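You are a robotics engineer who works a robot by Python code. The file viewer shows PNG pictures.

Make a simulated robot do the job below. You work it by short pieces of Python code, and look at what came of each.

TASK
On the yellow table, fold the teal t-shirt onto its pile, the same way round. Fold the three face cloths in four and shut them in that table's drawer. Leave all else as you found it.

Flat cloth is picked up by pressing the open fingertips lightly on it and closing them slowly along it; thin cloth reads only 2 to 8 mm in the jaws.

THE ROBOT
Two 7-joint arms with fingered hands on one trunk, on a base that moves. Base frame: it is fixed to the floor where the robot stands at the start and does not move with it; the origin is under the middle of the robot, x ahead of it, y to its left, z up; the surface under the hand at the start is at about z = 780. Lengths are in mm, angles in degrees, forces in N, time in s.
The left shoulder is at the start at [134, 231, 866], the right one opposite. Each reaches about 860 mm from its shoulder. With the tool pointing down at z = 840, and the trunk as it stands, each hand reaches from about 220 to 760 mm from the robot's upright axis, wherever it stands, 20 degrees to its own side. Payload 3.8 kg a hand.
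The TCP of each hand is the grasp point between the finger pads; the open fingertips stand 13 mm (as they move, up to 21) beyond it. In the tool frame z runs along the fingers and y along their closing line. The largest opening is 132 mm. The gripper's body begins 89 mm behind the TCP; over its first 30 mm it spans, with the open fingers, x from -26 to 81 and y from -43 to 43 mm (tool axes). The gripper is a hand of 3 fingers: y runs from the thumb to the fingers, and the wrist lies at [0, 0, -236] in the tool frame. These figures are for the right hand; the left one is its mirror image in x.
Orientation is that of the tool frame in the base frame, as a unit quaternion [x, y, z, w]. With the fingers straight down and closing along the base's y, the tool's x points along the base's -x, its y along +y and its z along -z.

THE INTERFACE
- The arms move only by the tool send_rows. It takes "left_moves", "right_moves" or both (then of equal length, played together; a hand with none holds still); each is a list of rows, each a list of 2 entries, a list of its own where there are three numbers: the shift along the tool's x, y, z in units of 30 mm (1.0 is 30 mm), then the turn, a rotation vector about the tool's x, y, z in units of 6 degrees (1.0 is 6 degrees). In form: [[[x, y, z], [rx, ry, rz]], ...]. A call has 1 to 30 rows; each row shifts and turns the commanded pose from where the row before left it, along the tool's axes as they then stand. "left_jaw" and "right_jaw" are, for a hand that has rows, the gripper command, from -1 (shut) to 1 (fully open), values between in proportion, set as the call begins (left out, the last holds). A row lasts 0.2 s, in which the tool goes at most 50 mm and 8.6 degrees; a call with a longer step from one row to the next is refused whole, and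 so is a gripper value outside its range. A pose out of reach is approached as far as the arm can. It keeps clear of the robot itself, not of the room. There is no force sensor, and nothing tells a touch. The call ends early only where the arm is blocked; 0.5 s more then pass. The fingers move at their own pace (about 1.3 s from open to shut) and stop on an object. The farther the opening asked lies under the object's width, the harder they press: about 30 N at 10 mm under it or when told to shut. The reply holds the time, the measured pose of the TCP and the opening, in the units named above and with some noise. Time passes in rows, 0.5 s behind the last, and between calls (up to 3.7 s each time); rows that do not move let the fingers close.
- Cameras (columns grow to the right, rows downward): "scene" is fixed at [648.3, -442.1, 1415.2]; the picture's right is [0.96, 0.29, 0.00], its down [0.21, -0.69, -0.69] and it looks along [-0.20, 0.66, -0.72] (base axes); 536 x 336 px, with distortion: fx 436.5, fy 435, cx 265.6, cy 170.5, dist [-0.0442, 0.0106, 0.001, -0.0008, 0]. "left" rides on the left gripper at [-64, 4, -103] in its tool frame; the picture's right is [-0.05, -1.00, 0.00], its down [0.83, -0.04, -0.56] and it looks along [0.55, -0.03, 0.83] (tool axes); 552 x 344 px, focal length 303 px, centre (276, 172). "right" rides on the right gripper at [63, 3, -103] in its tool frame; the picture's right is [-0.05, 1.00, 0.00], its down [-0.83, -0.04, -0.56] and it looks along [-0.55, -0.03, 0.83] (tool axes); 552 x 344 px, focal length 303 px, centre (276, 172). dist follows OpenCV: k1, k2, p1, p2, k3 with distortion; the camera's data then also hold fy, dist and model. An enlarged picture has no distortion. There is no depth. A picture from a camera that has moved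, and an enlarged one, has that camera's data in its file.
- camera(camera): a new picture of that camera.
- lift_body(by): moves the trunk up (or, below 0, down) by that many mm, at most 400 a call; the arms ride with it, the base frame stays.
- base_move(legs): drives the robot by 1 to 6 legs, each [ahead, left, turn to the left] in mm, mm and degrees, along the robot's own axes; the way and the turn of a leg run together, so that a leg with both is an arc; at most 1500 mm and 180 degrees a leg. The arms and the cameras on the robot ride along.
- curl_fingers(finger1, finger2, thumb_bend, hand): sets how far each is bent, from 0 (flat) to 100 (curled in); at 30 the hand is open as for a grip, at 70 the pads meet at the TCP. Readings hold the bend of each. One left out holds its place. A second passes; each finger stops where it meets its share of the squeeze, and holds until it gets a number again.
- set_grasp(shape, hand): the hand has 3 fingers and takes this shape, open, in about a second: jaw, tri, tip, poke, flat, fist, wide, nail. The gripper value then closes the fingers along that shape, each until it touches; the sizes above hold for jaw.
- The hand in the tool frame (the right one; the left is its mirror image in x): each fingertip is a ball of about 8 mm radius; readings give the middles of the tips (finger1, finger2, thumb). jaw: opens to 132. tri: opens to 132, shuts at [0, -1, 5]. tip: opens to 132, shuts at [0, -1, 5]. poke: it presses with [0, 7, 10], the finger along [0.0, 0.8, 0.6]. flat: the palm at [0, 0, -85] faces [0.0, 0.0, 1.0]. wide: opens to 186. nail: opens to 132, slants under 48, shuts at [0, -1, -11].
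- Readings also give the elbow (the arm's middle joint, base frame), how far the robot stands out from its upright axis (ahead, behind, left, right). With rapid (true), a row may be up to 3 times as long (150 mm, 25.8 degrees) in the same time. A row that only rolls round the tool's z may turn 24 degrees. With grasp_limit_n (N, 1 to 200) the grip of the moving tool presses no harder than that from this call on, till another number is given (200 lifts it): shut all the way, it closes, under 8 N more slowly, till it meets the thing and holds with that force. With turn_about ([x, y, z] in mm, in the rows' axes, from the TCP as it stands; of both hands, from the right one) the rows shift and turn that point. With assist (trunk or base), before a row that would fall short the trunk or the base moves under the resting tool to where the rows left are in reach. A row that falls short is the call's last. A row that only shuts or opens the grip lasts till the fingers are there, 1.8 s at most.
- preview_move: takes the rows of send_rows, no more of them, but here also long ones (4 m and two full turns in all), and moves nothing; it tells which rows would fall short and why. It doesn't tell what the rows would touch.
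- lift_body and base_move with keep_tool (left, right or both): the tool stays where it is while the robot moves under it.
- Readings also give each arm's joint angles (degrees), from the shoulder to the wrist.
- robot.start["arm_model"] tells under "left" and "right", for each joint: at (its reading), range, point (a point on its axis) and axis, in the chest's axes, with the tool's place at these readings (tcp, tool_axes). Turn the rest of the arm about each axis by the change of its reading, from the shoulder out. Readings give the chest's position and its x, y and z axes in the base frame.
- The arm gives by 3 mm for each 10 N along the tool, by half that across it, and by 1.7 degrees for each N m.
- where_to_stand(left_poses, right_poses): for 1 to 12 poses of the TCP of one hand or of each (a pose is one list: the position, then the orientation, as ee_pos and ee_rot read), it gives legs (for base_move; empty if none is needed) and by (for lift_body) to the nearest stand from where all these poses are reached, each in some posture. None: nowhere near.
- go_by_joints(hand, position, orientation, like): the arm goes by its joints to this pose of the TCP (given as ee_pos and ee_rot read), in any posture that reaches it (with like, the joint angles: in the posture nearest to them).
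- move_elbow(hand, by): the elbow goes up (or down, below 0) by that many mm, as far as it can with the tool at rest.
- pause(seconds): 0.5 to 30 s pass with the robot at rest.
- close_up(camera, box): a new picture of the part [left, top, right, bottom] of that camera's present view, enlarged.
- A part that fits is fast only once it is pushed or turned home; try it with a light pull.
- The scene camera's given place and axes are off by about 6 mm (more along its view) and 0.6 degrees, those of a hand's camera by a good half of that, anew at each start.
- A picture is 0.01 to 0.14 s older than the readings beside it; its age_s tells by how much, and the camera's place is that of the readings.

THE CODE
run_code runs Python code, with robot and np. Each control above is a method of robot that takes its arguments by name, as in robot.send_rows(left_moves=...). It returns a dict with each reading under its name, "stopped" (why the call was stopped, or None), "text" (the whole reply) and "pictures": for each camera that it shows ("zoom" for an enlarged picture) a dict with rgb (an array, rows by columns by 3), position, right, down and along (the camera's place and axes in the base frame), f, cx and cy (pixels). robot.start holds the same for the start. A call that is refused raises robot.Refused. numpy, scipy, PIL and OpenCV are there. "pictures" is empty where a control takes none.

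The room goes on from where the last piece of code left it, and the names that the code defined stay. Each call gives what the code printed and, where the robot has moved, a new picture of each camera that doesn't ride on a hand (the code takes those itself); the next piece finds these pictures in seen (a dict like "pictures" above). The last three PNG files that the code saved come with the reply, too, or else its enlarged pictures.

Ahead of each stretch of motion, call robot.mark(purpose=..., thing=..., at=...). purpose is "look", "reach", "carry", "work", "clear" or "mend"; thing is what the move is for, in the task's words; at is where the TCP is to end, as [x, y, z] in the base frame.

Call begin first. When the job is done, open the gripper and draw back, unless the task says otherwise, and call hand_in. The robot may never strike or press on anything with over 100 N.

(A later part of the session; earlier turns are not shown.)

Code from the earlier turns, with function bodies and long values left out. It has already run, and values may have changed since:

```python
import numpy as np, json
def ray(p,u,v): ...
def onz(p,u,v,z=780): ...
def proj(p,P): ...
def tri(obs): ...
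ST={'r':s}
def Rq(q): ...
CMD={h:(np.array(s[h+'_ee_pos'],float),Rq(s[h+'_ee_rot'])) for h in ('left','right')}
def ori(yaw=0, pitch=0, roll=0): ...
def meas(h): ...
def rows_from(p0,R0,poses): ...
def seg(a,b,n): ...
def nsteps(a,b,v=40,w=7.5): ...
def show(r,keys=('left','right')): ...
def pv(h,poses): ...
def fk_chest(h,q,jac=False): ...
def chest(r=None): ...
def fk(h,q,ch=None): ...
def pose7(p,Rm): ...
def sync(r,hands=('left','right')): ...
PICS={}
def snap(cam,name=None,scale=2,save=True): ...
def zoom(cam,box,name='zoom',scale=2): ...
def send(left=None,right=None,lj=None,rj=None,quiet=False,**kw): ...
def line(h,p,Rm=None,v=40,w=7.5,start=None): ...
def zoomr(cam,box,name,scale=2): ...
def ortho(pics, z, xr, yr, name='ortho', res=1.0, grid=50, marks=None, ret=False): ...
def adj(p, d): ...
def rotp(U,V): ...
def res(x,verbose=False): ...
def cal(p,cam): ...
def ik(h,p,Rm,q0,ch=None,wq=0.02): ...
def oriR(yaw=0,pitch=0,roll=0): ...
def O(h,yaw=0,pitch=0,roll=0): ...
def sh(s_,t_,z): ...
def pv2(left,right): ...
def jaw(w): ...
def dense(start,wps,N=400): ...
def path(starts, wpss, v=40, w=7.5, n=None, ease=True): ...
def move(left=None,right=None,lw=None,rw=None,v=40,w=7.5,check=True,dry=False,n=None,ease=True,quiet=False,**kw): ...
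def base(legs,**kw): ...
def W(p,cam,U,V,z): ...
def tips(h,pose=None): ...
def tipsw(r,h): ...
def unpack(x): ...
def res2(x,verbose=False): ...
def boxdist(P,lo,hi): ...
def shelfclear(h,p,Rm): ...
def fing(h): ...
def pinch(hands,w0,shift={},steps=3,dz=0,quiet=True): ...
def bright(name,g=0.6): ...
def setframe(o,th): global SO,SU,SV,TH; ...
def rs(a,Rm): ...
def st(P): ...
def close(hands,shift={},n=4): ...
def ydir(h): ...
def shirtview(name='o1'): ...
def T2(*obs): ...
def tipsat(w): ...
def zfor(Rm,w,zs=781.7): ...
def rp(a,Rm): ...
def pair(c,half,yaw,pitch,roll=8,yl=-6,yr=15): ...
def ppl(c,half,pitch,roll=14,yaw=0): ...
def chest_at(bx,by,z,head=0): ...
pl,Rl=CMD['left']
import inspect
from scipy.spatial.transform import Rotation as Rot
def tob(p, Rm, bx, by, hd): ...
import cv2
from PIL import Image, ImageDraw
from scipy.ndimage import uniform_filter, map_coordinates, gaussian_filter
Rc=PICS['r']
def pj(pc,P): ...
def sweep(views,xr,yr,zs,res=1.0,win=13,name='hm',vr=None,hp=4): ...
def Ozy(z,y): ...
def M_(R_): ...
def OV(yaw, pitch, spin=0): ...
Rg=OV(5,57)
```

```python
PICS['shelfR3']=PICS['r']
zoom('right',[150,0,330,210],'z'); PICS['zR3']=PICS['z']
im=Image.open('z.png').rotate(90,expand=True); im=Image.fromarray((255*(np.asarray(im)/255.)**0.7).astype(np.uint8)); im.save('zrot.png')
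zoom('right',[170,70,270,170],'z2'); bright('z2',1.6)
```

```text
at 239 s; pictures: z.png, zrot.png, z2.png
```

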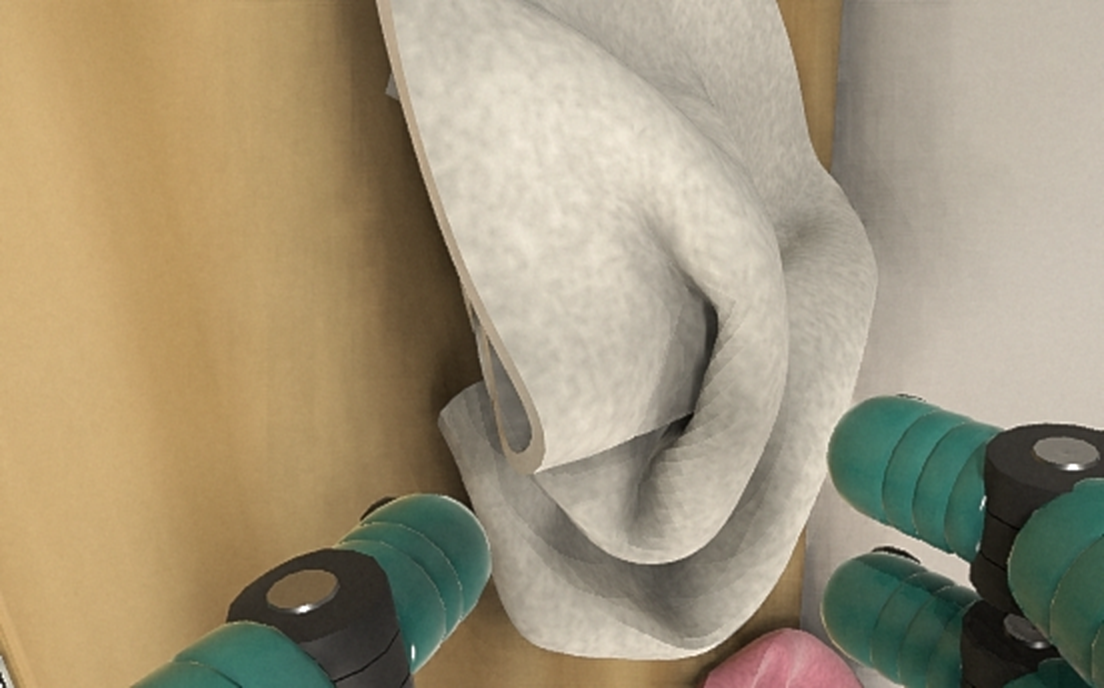

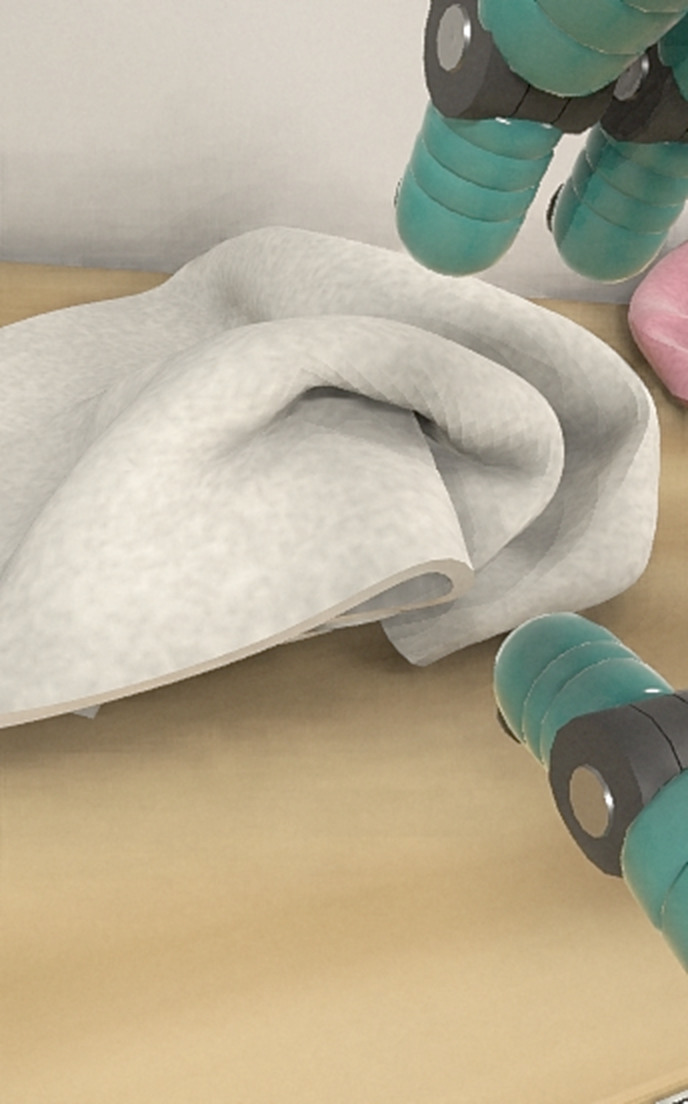

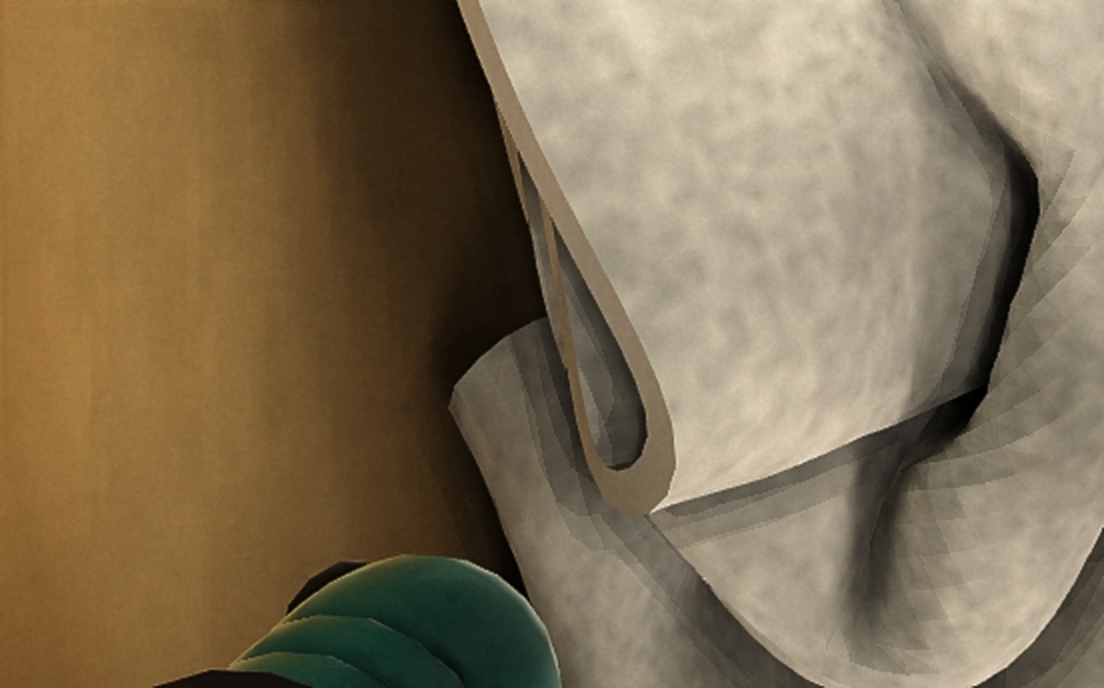

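```python
z3=PICS['zR3']; R2_=PICS['shelfR2']
print('C',T2((z3,'right',535,470),(R2_,'right',627,408),(PICS['shelfR1'],'right',1018,535)))
# shelf front top edge: intersect rays from two views with planes
for z in (1115,1120,1125,1130):
    print(z,np.round(W(R2_,'right',560,563,z),1),np.round(W(PICS['shelfR3'],'right',48,150,z),1),np.round(W(PICS['shelfR3'],'right',160,440,z),1),'back',np.round(W(R2_,'right',500,132,z),1),np.round(W(PICS['shelfR3'],'right',657,50,z),1))
# near edge of top layer
for U,V in ((380,5),(410,120),(440,220),(470,295),(520,390)):
    print([np.round(W(z3,'right',U,V,z)) for z in (1140,1150,1160)])
for U,V in ((470,425),(510,428),(560,420),(600,413)):
    print([np.round(W(R2_,'right',U,V,z)) for z in (1140,1150,1160)])
print('E',[np.round(W(z3,'right',387,93,z)) for z in (1125,1135)],'low fold',[np.round(W(z3,'right',440,415,z)) for z in (1125,1135)])
```

```text
C (array([ 859. ,   64.7, 1151.6]), [1.0641320954412734, 1.0361268890751616, 1.59139292149252])
1115 [ 781.2  104.5 1115. ] [ 777.3  117.1 1115. ] [ 776.8   45.2 1115. ] back [1062.3  135.3 1115. ] [1071.6  120.6 1115. ]
1120 [ 781.5  104.3 1120. ] [ 775.6  117.9 1120. ] [ 775.1   48.4 1120. ] back [1058.6  134.8 1120. ] [1060.1  121.3 1120. ]
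1125 [ 781.8  104.2 1125. ] [ 773.9  118.8 1125. ] [ 773.5   51.6 1125. ] back [1055.   134.2 1125. ] [1048.7  122.1 1125. ]
1130 [ 782.   104.1 1130. ] [ 772.2  119.6 1130. ] [ 771.8   54.8 1130. ] back [1051.3  133.6 1130. ] [1037.3  122.8 1130. ]
[array([ 845.,  143., 1140.]), array([ 836.,  143., 1150.]), array([ 826.,  143., 1160.])]
[array([ 848.,  127., 1140.]), array([ 839.,  128., 1150.]), array([ 829.,  129., 1160.])]
[array([ 852.,  111., 1140.]), array([ 842.,  114., 1150.]), array([ 832.,  116., 1160.])]
[array([ 858.,   98., 1140.]), array([ 847.,  101., 1150.]), array([ 837.,  105., 1160.])]
[array([ 869.,   76., 1140.]), array([ 858.,   82., 1150.]), array([ 846.,   87., 1160.])]
[array([ 856.,  151., 1140.]), array([ 854.,  149., 1150.]), array([ 853.,  148., 1160.])]
[array([ 854.,  129., 1140.]), array([ 852.,  128., 1150.]), array([ 850.,  127., 1160.])]
[array([ 857.,  101., 1140.]), array([ 855.,  101., 1150.]), array([ 854.,  101., 1160.])]
[array([ 860.,   79., 1140.]), array([ 858.,   79., 1150.]), array([ 856.,   80., 1160.])]
E [array([ 858.,  130., 1125.]), array([ 849.,  131., 1135.])] low fold [array([ 861.,   71., 1125.]), array([ 852.,   76., 1135.])]
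at 239 s; pictures: none, as the robot has not moved
```

```python
Rg=OV(3,58)
r=move(right=[(np.array([838,91,1166.]),Rg),(np.array([852,91,1156.]),Rg),(np.array([876,91,1155.]),Rg)],rw=37,v=18)
snap('right','r0')
r=send(right=[(np.array([876,91,1155.]),Rg)]*3,rj=-1)
print(fing('right'))
snap('right','r')
```

```text
t 241.1 stopped None base [216.5, 193.1, 2.6] chest [198.4, 192.3, 1182.3] trunk [-480.0, 2.0]
  right [ 875.1   91.4 1155.2] z [0.85, 0.04, -0.53] y [0.53, 0.03, 0.85] w 38.6 err [-0.9  0.4  0.2] 0.3 J [104.5, 56.3, -81.3, 99.0, -130.7, 66.0, -102.2] elb [529.9, -181.0, 1289.1]
t 242.2 stopped None base [216.5, 193.1, 2.6] chest [198.5, 192.4, 1182.3] trunk [-480.0, 2.0]
  right [ 875.5   91.1 1155.1] z [0.85, 0.04, -0.53] y [0.53, 0.03, 0.85] w 18.7 err [-0.5  0.1  0.1] 0.2 J [104.4, 56.4, -81.3, 99.0, -130.7, 66.0, -102.2] elb [530.2, -181.0, 1288.0]
([[11.8, 16.2, 4.9], [-11.8, 16.8, 5.3], [-0.3, -16.3, 4.2]], [65.0, 65.0, 65.0])
at 242 s; pictures: scene, r0.png, r.png
```

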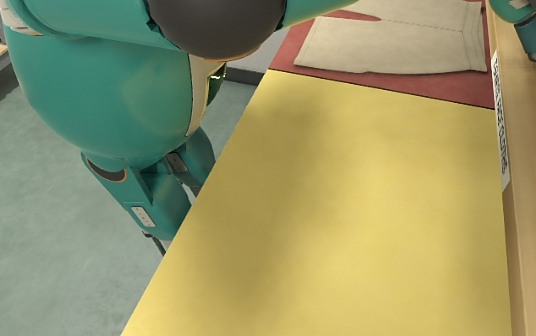

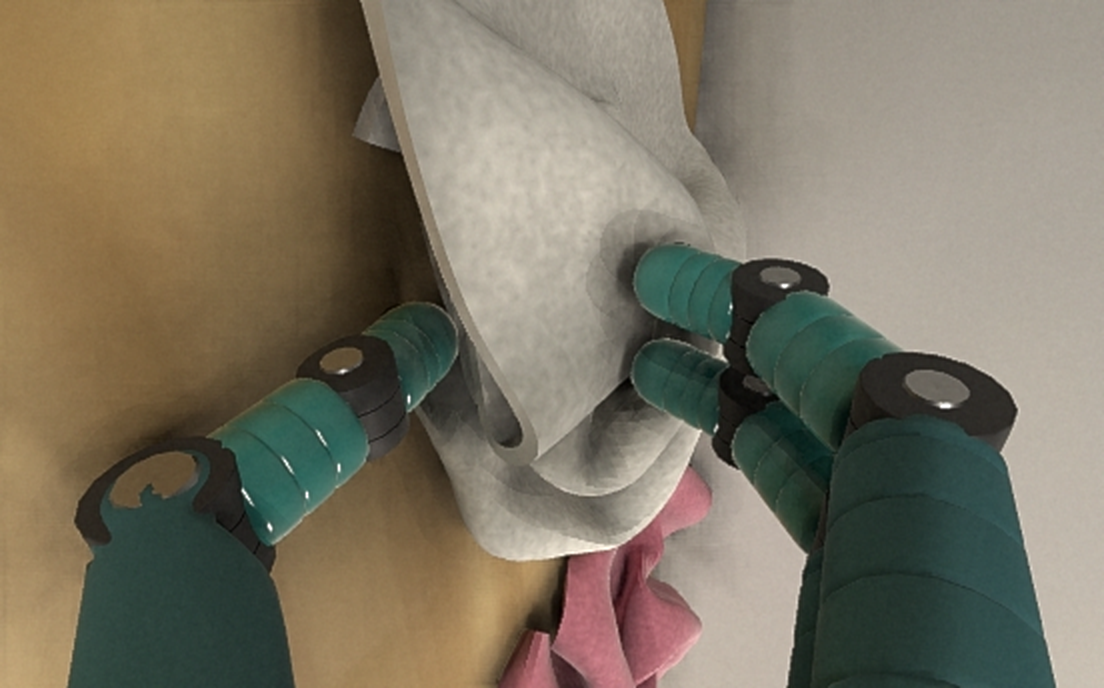

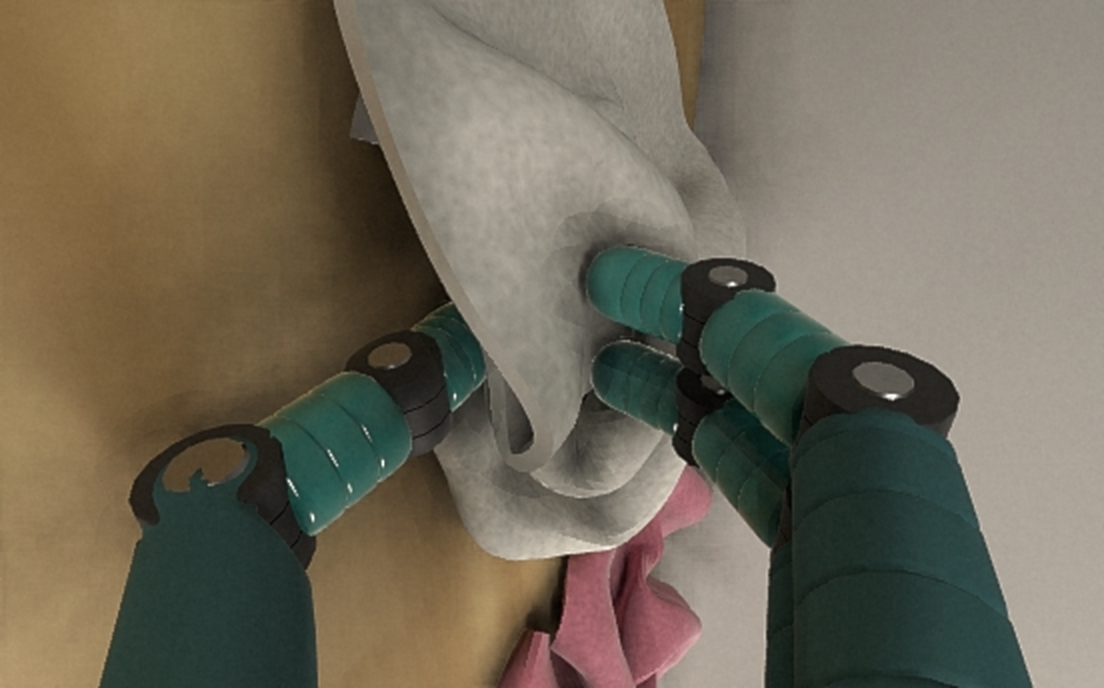

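```python
r=send(right=[(np.array([876,91,1155.]),Rg)],rj=-1)
print(fing('right')); print(r['text'][:300])
snap('right','r')
```

```text
t 243.5 stopped None base [216.5, 193.1, 2.6] chest [198.4, 192.4, 1182.3] trunk [-480.0, 2.0]
  right [ 875.5   91.1 1155.2] z [0.85, 0.04, -0.53] y [0.53, 0.03, 0.85] w 0.0 err [-0.5  0.1  0.2] 0.1 J [104.4, 56.4, -81.3, 99.0, -130.7, 66.0, -102.2] elb [530.0, -180.8, 1288.9]
([[12.2, 6.1, 7.2], [-11.8, 9.1, 6.8], [-0.4, -13.0, 4.7]], [70.0, 69.0, 69.0])
t: 243.5
left_ee_pos: [829.8, 330.5, 1370.6]
left_ee_rot: [-0.001, 0.898, 0.0, 0.44]
left_width: 109.6
left_shape: jaw
left_bend: [37.0, 37.0, 37.0]
left_fingertips: [[-12.8, 63.5, 4.7], [12.2, 63.0, 4.7], [0.2, -65.0, 4.4]]
left_joint angles: [119.6, 49.5, -61.6, 75.8, -109.5, 86.4, -40.4]
left_elb
at 244 s; pictures: scene, r.png
```

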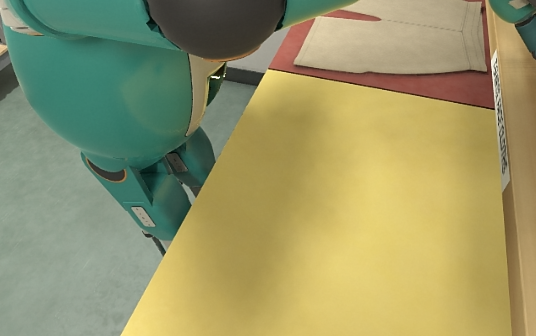

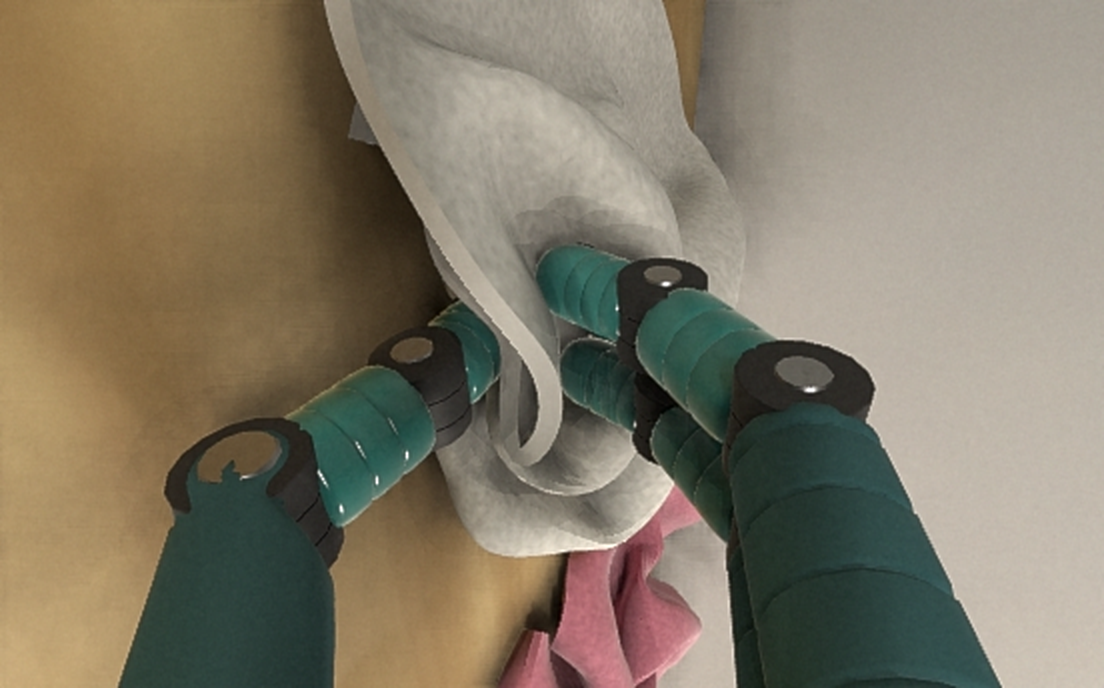

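```python
robot.mark(purpose='carry',thing='the white face cloth',at=[630,60,1190])
Lw=[(np.array([800,340,1370.]),O('left',0,55,0)),(np.array([720,345,1310.]),O('left',-12,62,0)),(np.array([640,340,1200.]),O('left',-30,70,0)),(np.array([590,290,1090.]),O('left',-50,76,0))]
Rw=[(np.array([855,85,1230.]),OV(3,58)),(np.array([790,75,1310.]),OV(8,60)),(np.array([690,65,1290.]),OV(15,60)),(np.array([640,60,1190.]),OV(20,60))]
r=move(left=Lw,right=Rw,lw=60,v=35)
snap('scene','s'); snap('left','l'); snap('right','r')
```

```text
PREVIEW 15 rows: left hand would fall short: row 11, 12, 13, 14, 15 (row 11: joint 4 at its end (1 is at the shoulder); short by 29.0 mm and 5.0 degrees; another posture of the arm reaches the last pose; with assist the robot looks for a place from which the rows are in reach)
right hand would fall short: row 14 (row 14: joint 4 at its end (1 is at the shoulder); short by 18.0 mm and 1.0 degrees; another posture of the arm reaches the last pose; with assist the robot looks for a place from which the rows are in reach)
Traceback (most recent call last):
  File "code128", line 4, in <module>
    r=move(left=Lw,right=Rw,lw=60,v=35)
  File "code18", line 33, in move
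    raise RuntimeError('not moved')
RuntimeError: not moved
at 244 s; pictures: scene
```

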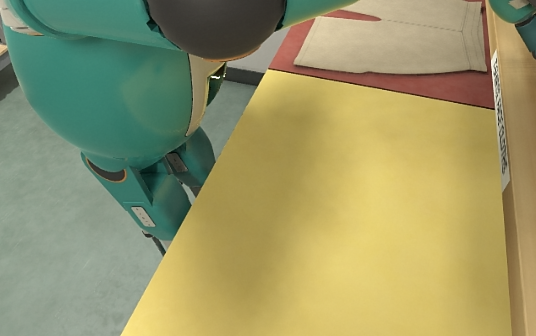

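```python
def base_to(x,y,hd=0,**kw):
    cb=ST['r']['robot x, y, heading']; h=np.radians(cb[2]); dh=hd-cb[2]
    d=np.array([x-cb[0],y-cb[1]]); hm=h+np.radians(dh)/2
    a=d[0]*np.cos(hm)+d[1]*np.sin(hm); l=-d[0]*np.sin(hm)+d[1]*np.cos(hm)
    return base([[round(a,1),round(l,1),round(dh,1)]],**kw)
Lw=[(np.array([815,360,1360.]),O('left',-5,55,0)),(np.array([770,430,1330.]),O('left',-15,62,0))]
Rw=[(np.array([858,88,1235.]),OV(3,58)),(np.array([800,95,1335.]),OV(10,60))]
r=move(left=Lw,right=Rw,lw=60,v=30)
snap('right','r')
r=base_to(80,150,0)
snap('scene','s'); snap('left','l')
```

```text
t 245.8 stopped None base [216.5, 193.1, 2.6] chest [198.7, 192.1, 1182.3] trunk [-480.0, 2.0]
  left [ 770.   429.  1330.3] z [0.85, -0.23, -0.47] y [0.26, 0.97, 0.0] w 59.7 err [ 0.  -1.   0.3] 0.3 J [99.7, 79.7, -50.7, 106.4, -101.9, 66.0, -50.0] elb [398.0, 687.1, 1304.0]
  right [ 799.5   95.2 1335.1] z [0.85, 0.15, -0.5] y [0.49, 0.08, 0.87] w 0.0 err [-0.5  0.2  0.1] 0.1 J [120.1, 64.8, -71.8, 101.7, -109.8, 73.3, -117.7] elb [481.2, -200.9, 1365.1]
t 248.4 stopped None base [77.5, 152.4, -0.1] chest [61.0, 150.0, 1182.2] trunk [-480.0, 2.0]
  left [ 642.3  363.1 1329.5] z [0.84, -0.27, -0.47] y [0.3, 0.95, 0.0] w 59.7 err [0. 0. 0.] 0.0 J [99.7, 79.8, -50.7, 106.3, -101.8, 66.1, -50.0] elb [281.1, 635.0, 1304.1]
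  right [ 657.3   27.3 1334.2] z [0.86, 0.11, -0.5] y [0.5, 0.06, 0.87] w 0.0 err [0. 0. 0.] 0.0 J [120.1, 64.7, -71.8, 101.7, -109.8, 73.3, -117.6] elb [326.2, -254.8, 1365.0]
stands out [600.0, 280.0, 560.0, 470.0]
at 249 s; pictures: scene, r.png, s.png, l.png
```

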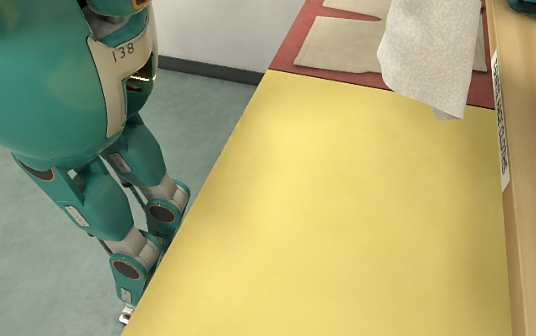

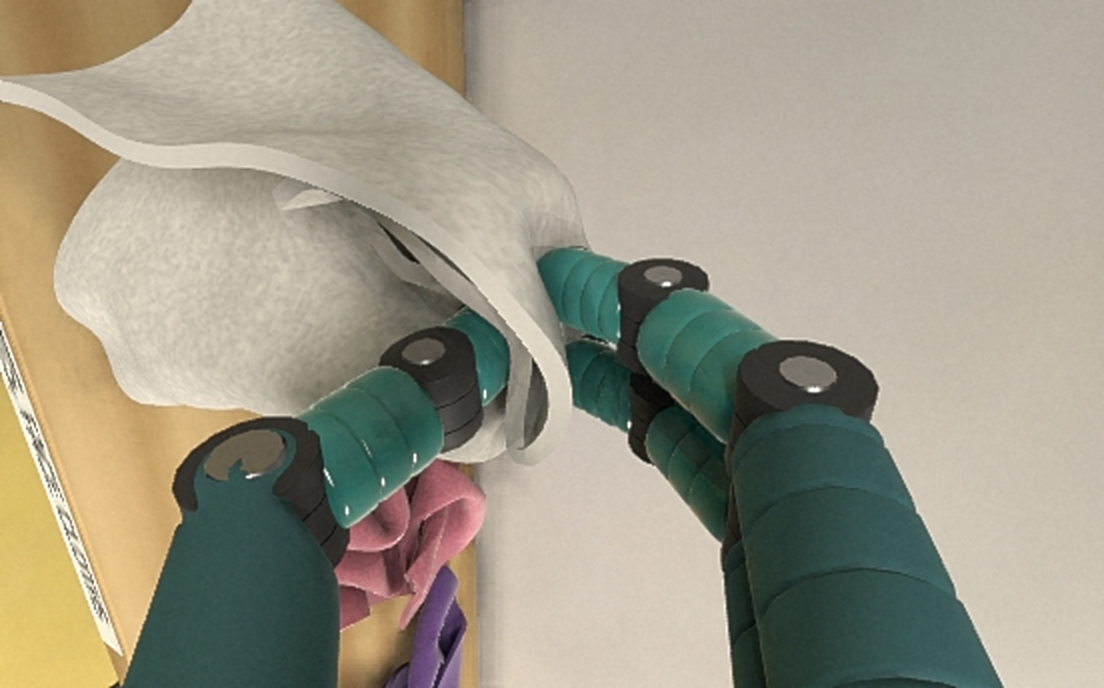

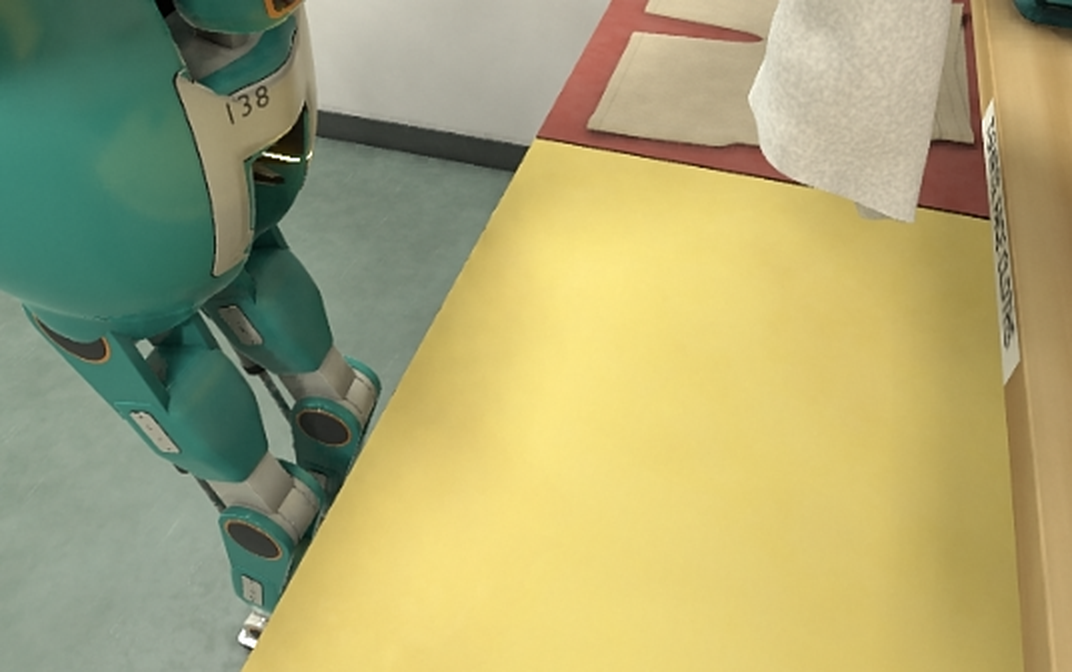

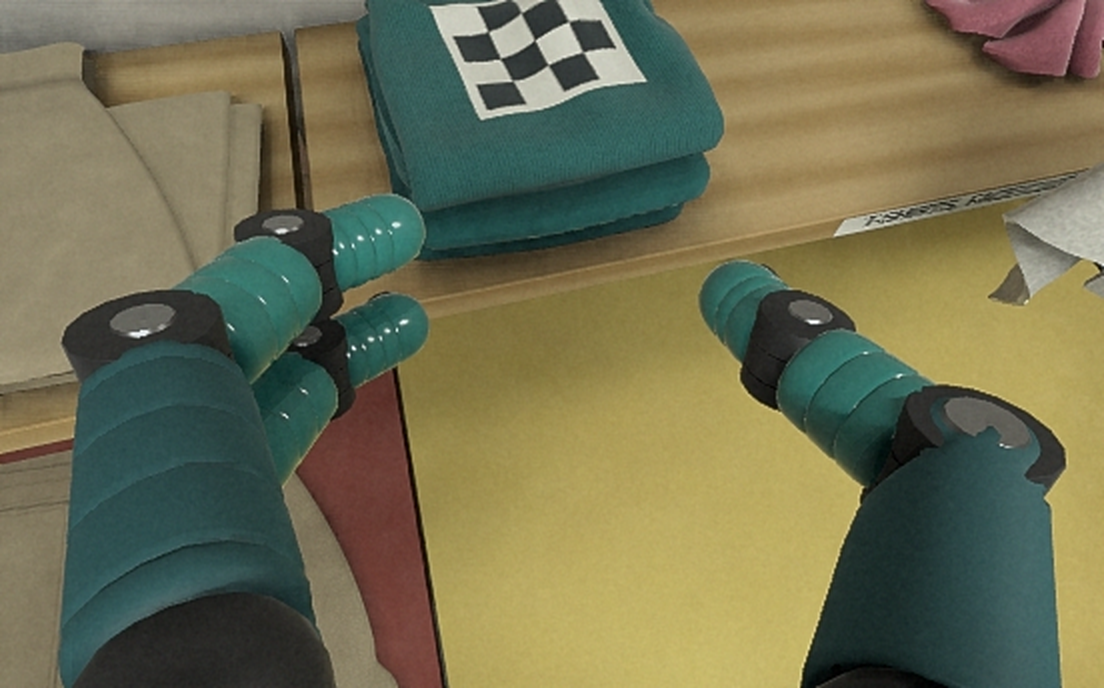

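```python
robot.mark(purpose='reach',thing='a corner of the white face cloth',at=[610,170,1020])
Lw=[(np.array([620,350,1200.]),O('left',-32,70,0)),(np.array([570,300,1070.]),O('left',-48,80,0))]
Rw=[(np.array([645,55,1260.]),OV(12,60)),(np.array([630,85,1180.]),OV(15,60))]
r=move(left=Lw,right=Rw,v=35)
snap('scene','s'); snap('left','l'); snap('right','r')
```

```text
t 251.4 stopped None base [77.4, 152.4, -0.1] chest [59.9, 149.8, 1182.5] trunk [-480.0, 2.0]
  left [ 569.5  299.8 1070.6] z [0.66, -0.73, -0.17] y [0.74, 0.67, 0.0] w 59.7 err [-0.5 -0.2  0.6] 0.3 J [39.1, 79.7, -40.2, 125.4, -141.4, 7.5, -49.6] elb [210.0, 690.0, 1140.0]
  right [ 628.5   85.1 1180.6] z [0.84, 0.22, -0.5] y [0.48, 0.13, 0.87] w 0.0 err [-1.5  0.1  0.6] 0.2 J [106.9, 61.6, -77.1, 120.2, -130.0, 67.5, -99.3] elb [355.8, -258.0, 1307.2]
at 252 s; pictures: scene, s.png, l.png, r.png
```

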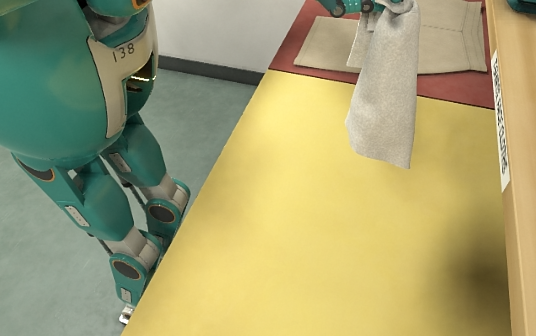

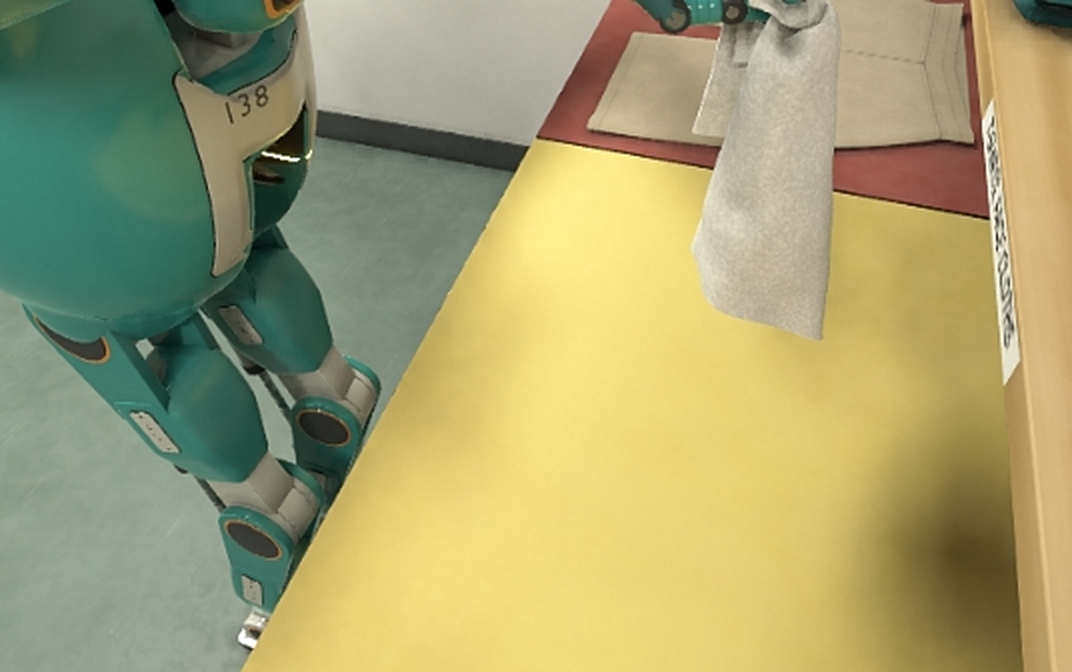

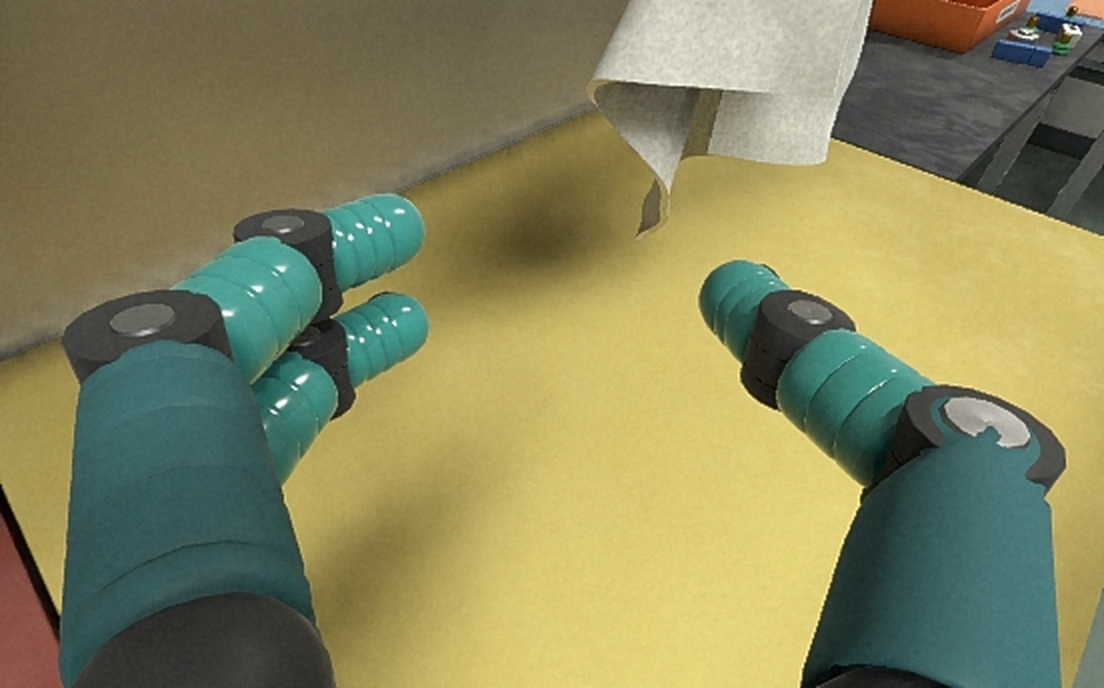

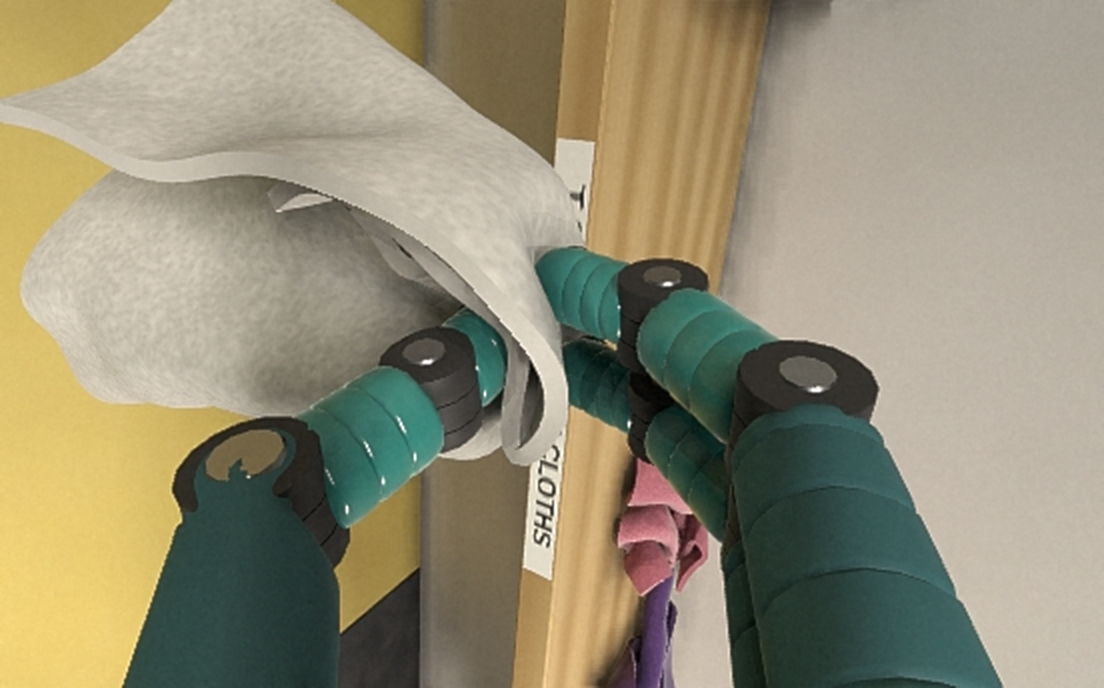

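```python
zoom('left',[270,0,460,125],'zl'); zoom('scene',[310,0,450,90],'zs'); zoom('right',[0,0,200,130],'zr')
print(T2((PICS['s'],'scene',693,133),(PICS['l'],'left',770,93)))
print(T2((PICS['s'],'scene',693,133),(PICS['r'],'right',-5,108)))
print(T2((PICS['s'],'scene',822,339),(PICS['l'],'left',637,238)))
```

```text
(array([ 601.6,  126.6, 1054.9]), [10.052542612488573, 10.052542612488317])
(array([ 591. ,  118.9, 1054.2]), [1.9390785238530277, 1.9390785238532893])
(array([711.5,  68.9, 915.5]), [11.110548140873005, 11.11054814087308])
at 254 s; pictures: zl.png, zs.png, zr.png
```

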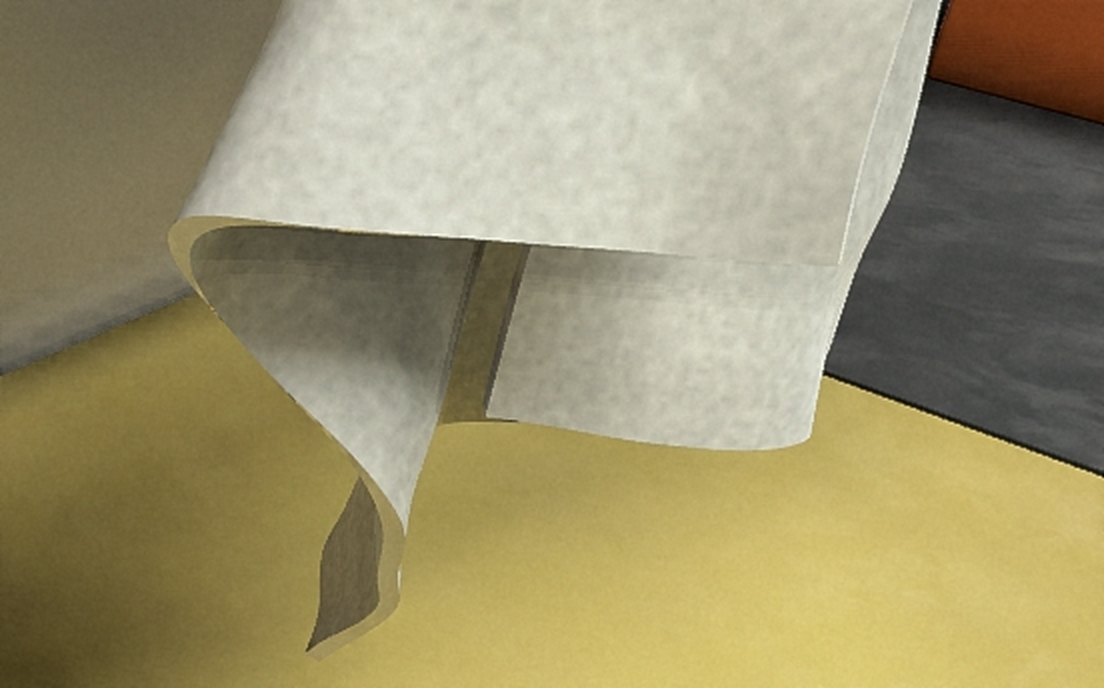

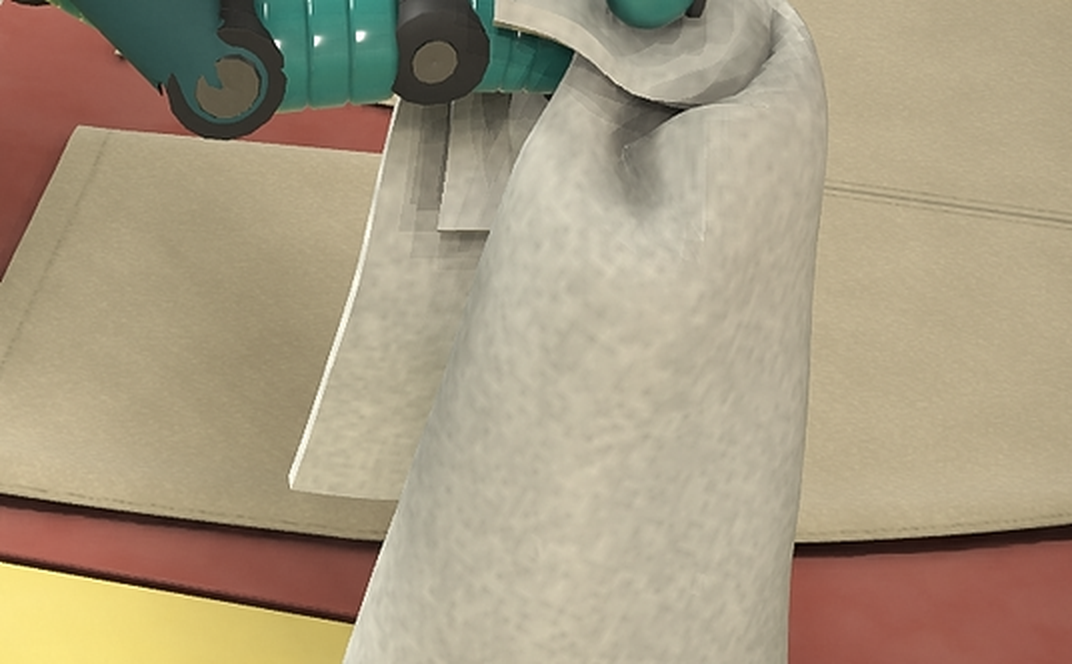

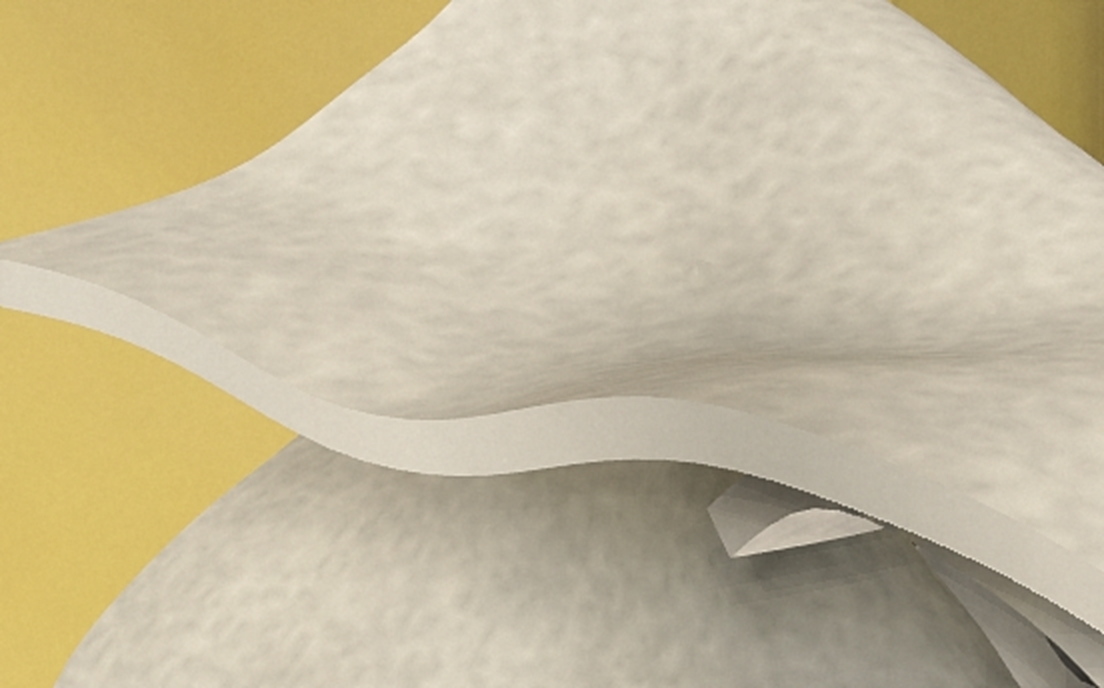

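```python
zl,zs,zr=PICS['zl'],PICS['zs'],PICS['zr']
A,res=T2((zs,'scene',291,488),(zl,'left',839,265)); print(A,res)
def ray(p,cam,U,V):
    pc=cal(p,cam); o=np.array(pc['position']); P=W(p,cam,U,V,o[2]-100); d=P-o; d/=np.linalg.norm(d)
    if d@np.array(pc['along'])<0: d=-d
    return o,d
def pix(p,cam,P):
    q=proj(cal(p,cam),np.array(P,float)); return np.round(np.array(q)*2)
def edge_dir(A,obs):
    # direction of a straight edge through A seen as lines in two views: obs=[(p,cam,U0,V0,U1,V1)...]
    ns=[]
    for p,cam,U0,V0,U1,V1 in obs:
        o,d0=ray(p,cam,U0,V0); o,d1=ray(p,cam,U1,V1); n=np.cross(d0,d1); ns.append(n/np.linalg.norm(n))
    d=np.linalg.svd(np.array(ns))[2][-1]
    p,cam,U0,V0,U1,V1=obs[0]; o,d0=ray(p,cam,U0,V0); o,d1=ray(p,cam,U1,V1)
    if d@(d1-d0)<0: d=-d
    return d,np.degrees(np.arccos(abs(ns[0]@ns[1])))
print('AB',edge_dir(A,[(zs,'scene',291,488,400,499),(zl,'left',839,265,600,250)]))
print('AC',edge_dir(A,[(zs,'scene',291,488,350,305),(zl,'left',839,265,875,110)]))
for z in (1030,1040,1050): print(z,np.round(W(zl,'left',600,250,z)),np.round(W(zl,'left',200,218,z)),np.round(W(zs,'scene',400,499,z)),np.round(W(zr,'right',260,150,z)),np.round(W(zr,'right',452,0,z)))
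print(pix(zr,'right',A))
print('B',T2((PICS['s'],'scene',822,339),(zl,'left',310,655)))
```

```text
[ 592.   113.9 1058.9] [1.5896424467682553, 1.5896424467681267]
Traceback (most recent call last):
  File "code132", line 13, in edge_dir
    o,d0=ray(p,cam,U0,V0); o,d1=ray(p,cam,U1,V1); n=np.cross(d0,d1); ns.append(n/np.linalg.norm(n))
         ~~~^^^^^^^^^^^^^
  File "code132", line 4, in ray
    pc=cal(p,cam); o=np.array(pc['position']); P=W(p,cam,U,V,o[2]-100); d=P-o; d/=np.linalg.norm(d)
                                                 ~^^^^^^^^^^^^^^^^^^^^
  File "code19", line 2, in W
    def W(p,cam,U,V,z): return onz(cal(p,cam),U/2,V/2,z)
                               ~~~^^^^^^^^^^^^^^^^^^^^^^
  File "code2", line 14, in onz
    o,d=ray(p,u,v); return o+d*(z-o[2])/d[2]
        ~~~^^^^^^^
TypeError: ray() missing 1 required positional argument: 'V'
at 254 s; pictures: none, as the robot has not moved
```

```python
def ray(p,u,v):
    fx=p['f']; fy=p.get('fy',fx) or fx
    x=(u-p['cx'])/fx; y=(v-p['cy'])/fy
    if p.get('dist') is not None and np.any(np.array(p['dist'])!=0):
        K=np.array([[fx,0,p['cx']],[0,fy,p['cy']],[0,0,1.]])
        x,y=cv2.undistortPoints(np.array([[[u,v]]],float),K,np.array(p['dist'],float))[0,0]
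    d=np.array(p['along'])+x*np.array(p['right'])+y*np.array(p['down'])
    return np.array(p['position'],float),d/np.linalg.norm(d)
def ray2(p,cam,U,V): return ray(cal(p,cam),U/2,V/2)
print(T2((zs,'scene',291,488),(zl,'left',839,265)),T2((PICS['s'],'scene',693,133),(PICS['l'],'left',770,93)))
def edge_dir(obs):
    ns=[]
    for p,cam,U0,V0,U1,V1 in obs:
        o,d0=ray2(p,cam,U0,V0); o,d1=ray2(p,cam,U1,V1); n=np.cross(d0,d1); ns.append(n/np.linalg.norm(n))
    d=np.linalg.svd(np.array(ns))[2][-1]
    p,cam,U0,V0,U1,V1=obs[0]; o,d0=ray2(p,cam,U0,V0); o,d1=ray2(p,cam,U1,V1)
    if d@(d1-d0)<0: d=-d
    return np.round(d,2),round(np.degrees(np.arccos(abs(ns[0]@ns[1]))))
print('AB',edge_dir([(zs,'scene',291,488,400,499),(zl,'left',839,265,600,250)]))
print('AC',edge_dir([(zs,'scene',291,488,350,305),(zl,'left',839,265,875,110)]))
for z in (1030,1040,1050): print(z,np.round(W(zl,'left',600,250,z)),np.round(W(zl,'left',200,218,z)),np.round(W(zs,'scene',400,499,z)),np.round(W(zr,'right',260,150,z)),np.round(W(zr,'right',452,0,z)))
print(pix(zr,'right',A))
print('B',T2((PICS['s'],'scene',822,339),(zl,'left',310,655)))
```

```text
(array([ 592. ,  113.9, 1058.9]), [1.58964244676815, 1.5896424467682595]) (array([ 601.6,  126.6, 1054.9]), [10.05254261248865, 10.052542612488265])
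AB (array([ 0.9,  0.3, -0.1]), 51)
AC (array([ 0.1, -0. ,  1. ]), 20)
1030 [ 650.   66. 1030.] [ 711.  114. 1030.] [ 613.  163. 1030.] [ 624.  132. 1030.] [ 647.  151. 1030.]
1040 [ 639.   91. 1040.] [ 694.  135. 1040.] [ 614.  147. 1040.] [ 619.  132. 1040.] [ 641.  150. 1040.]
1050 [ 627.  116. 1050.] [ 678.  156. 1050.] [ 615.  131. 1050.] [ 614.  132. 1050.] [ 635.  149. 1050.]
Traceback (most recent call last):
  File "code133", line 22, in <module>
    print(pix(zr,'right',A))
          ~~~^^^^^^^^^^^^^^
  File "code132", line 8, in pix
    q=proj(cal(p,cam),np.array(P,float)); return np.round(np.array(q)*2)
                                                          ~~~~~~~~^^^
ValueError: setting an array element with a sequence. The requested array has an inhomogeneous shape after 2 dimensions. The detected shape was (2, 1) + inhomogeneous part.
at 254 s; pictures: none, as the robot has not moved
```

```python
def pix(p,cam,P):
    u,v=pj(cal(p,cam),np.array(P,float)); return np.round([2*u,2*v])
P0,R0=CMD['right'][0].copy(),CMD['right'][1]
P1=np.array([655,175,1195.]); dy=-22
Rz=Rot.from_euler('z',dy,degrees=True); R1=Rz*R0
A1=Rz.apply(A-meas('right')[0])+P1; ab=Rz.apply([0.91,0.37,-0.15]); ac=Rz.apply([0.1,0,1.])
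G=A1+15*ab+20*ac; print(A1,ab,G)
Rgl=O('left',-12,85,0); zg=M_(Rgl)[:,2]
Lw=[(np.array([550,265,1085.]),O('left',-28,83,0)),(G-65*zg,Rgl)]
Rw=[((P0+P1)/2,Rot.from_euler('z',dy/2,degrees=True)*R0),(P1,R1)]
move(left=Lw+[(G,Rgl)],right=Rw+[(P1,R1)],dry=True)
```

```text
[ 632.   215.4 1073.3] [ 1.   0.  -0.1] [ 648.6  214.7 1091.1]
PREVIEW 8 rows: left hand would fall short: row 4, 5, 6, 7, 8 (row 4: joint 5 at its end (1 is at the shoulder); short by 4.0 mm and 2.0 degrees; another posture of the arm reaches the last pose; with assist the robot looks for a place from which the rows are in reach)
at 254 s; pictures: scene
```

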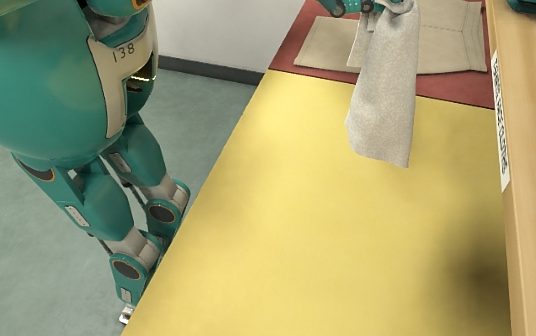

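```python
print([j['range'] for j in robot.start['arm_model']['left']['joints']] if 'joints' in robot.start['arm_model']['left'] else robot.start['arm_model']['left'])
for dy,yw,pt in ((-28,-35,80),(-28,-40,82),(-35,-42,84),(-35,-35,76)):
    P1=np.array([665,185,1195.])
    Rz=Rot.from_euler('z',dy,degrees=True); R1=Rz*R0
    A1=Rz.apply(A-meas('right')[0])+P1; ab=Rz.apply([0.91,0.37,-0.15]); ac=Rz.apply([0.1,0,1.])
    G=A1+16*ab+20*ac
    Rgl=O('left',yw,pt,0); zg=M_(Rgl)[:,2]; ap=(zg+ab)/np.linalg.norm(zg+ab)
    Lw=[(np.array([572,275,1085.]),O('left',-44,81,0)),(G-60*ap,Rgl)]
    Rw=[((P0+P1)/2,Rot.from_euler('z',dy/2,degrees=True)*R0),(P1,R1)]
    print(dy,yw,pt,np.round(G),end=' ')
    try: move(left=Lw+[(G,Rgl)],right=Rw+[(P1,R1)],dry=True)
    except Exception as e: print(e)
```

```text
{'at': [166.88, 76.15, -72.16, 107.3, -46.65, 114.54, -11.14], 'range': [[-66.0, 170.0], [-23.0, 147.0], [-147.0, 147.0], [2.0, 144.0], [-164.0, 164.0], [-115.0, 115.0], [-172.0, 172.0]], 'point': [[20.0, 173.9, 0.0], [24.6, 231.0, 38.5], [36.0, 295.8, 109.4], [59.0, 425.6, 294.9], [47.7, 353.4, 362.7], [18.8, 173.1, 450.0], [55.3, 173.0, 408.8]], 'axis': [[0.0, -0.9553, -0.2955], [-0.9739, -0.0671, 0.2169], [-0.1171, -0.6701, -0.733], [0.9866, -0.1627, -0.0089], [0.1429, 0.8907, -0.4315], [0.7341, 0.197, 0.6499], [-0.6633, 0.0027, 0.7484]], 'slides': [False, False, False, False, False, False, False], 'tcp': [175.6, 172.5, 273.1], 'tool_axes': [[-0.7484, -0.0039, -0.6632], [-0.0011, 1.0, -0.0046], [0.6633, -0.0027, -0.7484]]}
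-28 -35 80 [ 664.  225. 1091.] PREVIEW 7 rows: every row is in reach
-28 -40 82 [ 664.  225. 1091.] PREVIEW 7 rows: every row is in reach
-35 -42 84 [ 669.  225. 1091.] PREVIEW 8 rows: every row is in reach
-35 -35 76 [ 669.  225. 1091.] PREVIEW 8 rows: every row is in reach
at 254 s; pictures: scene
```

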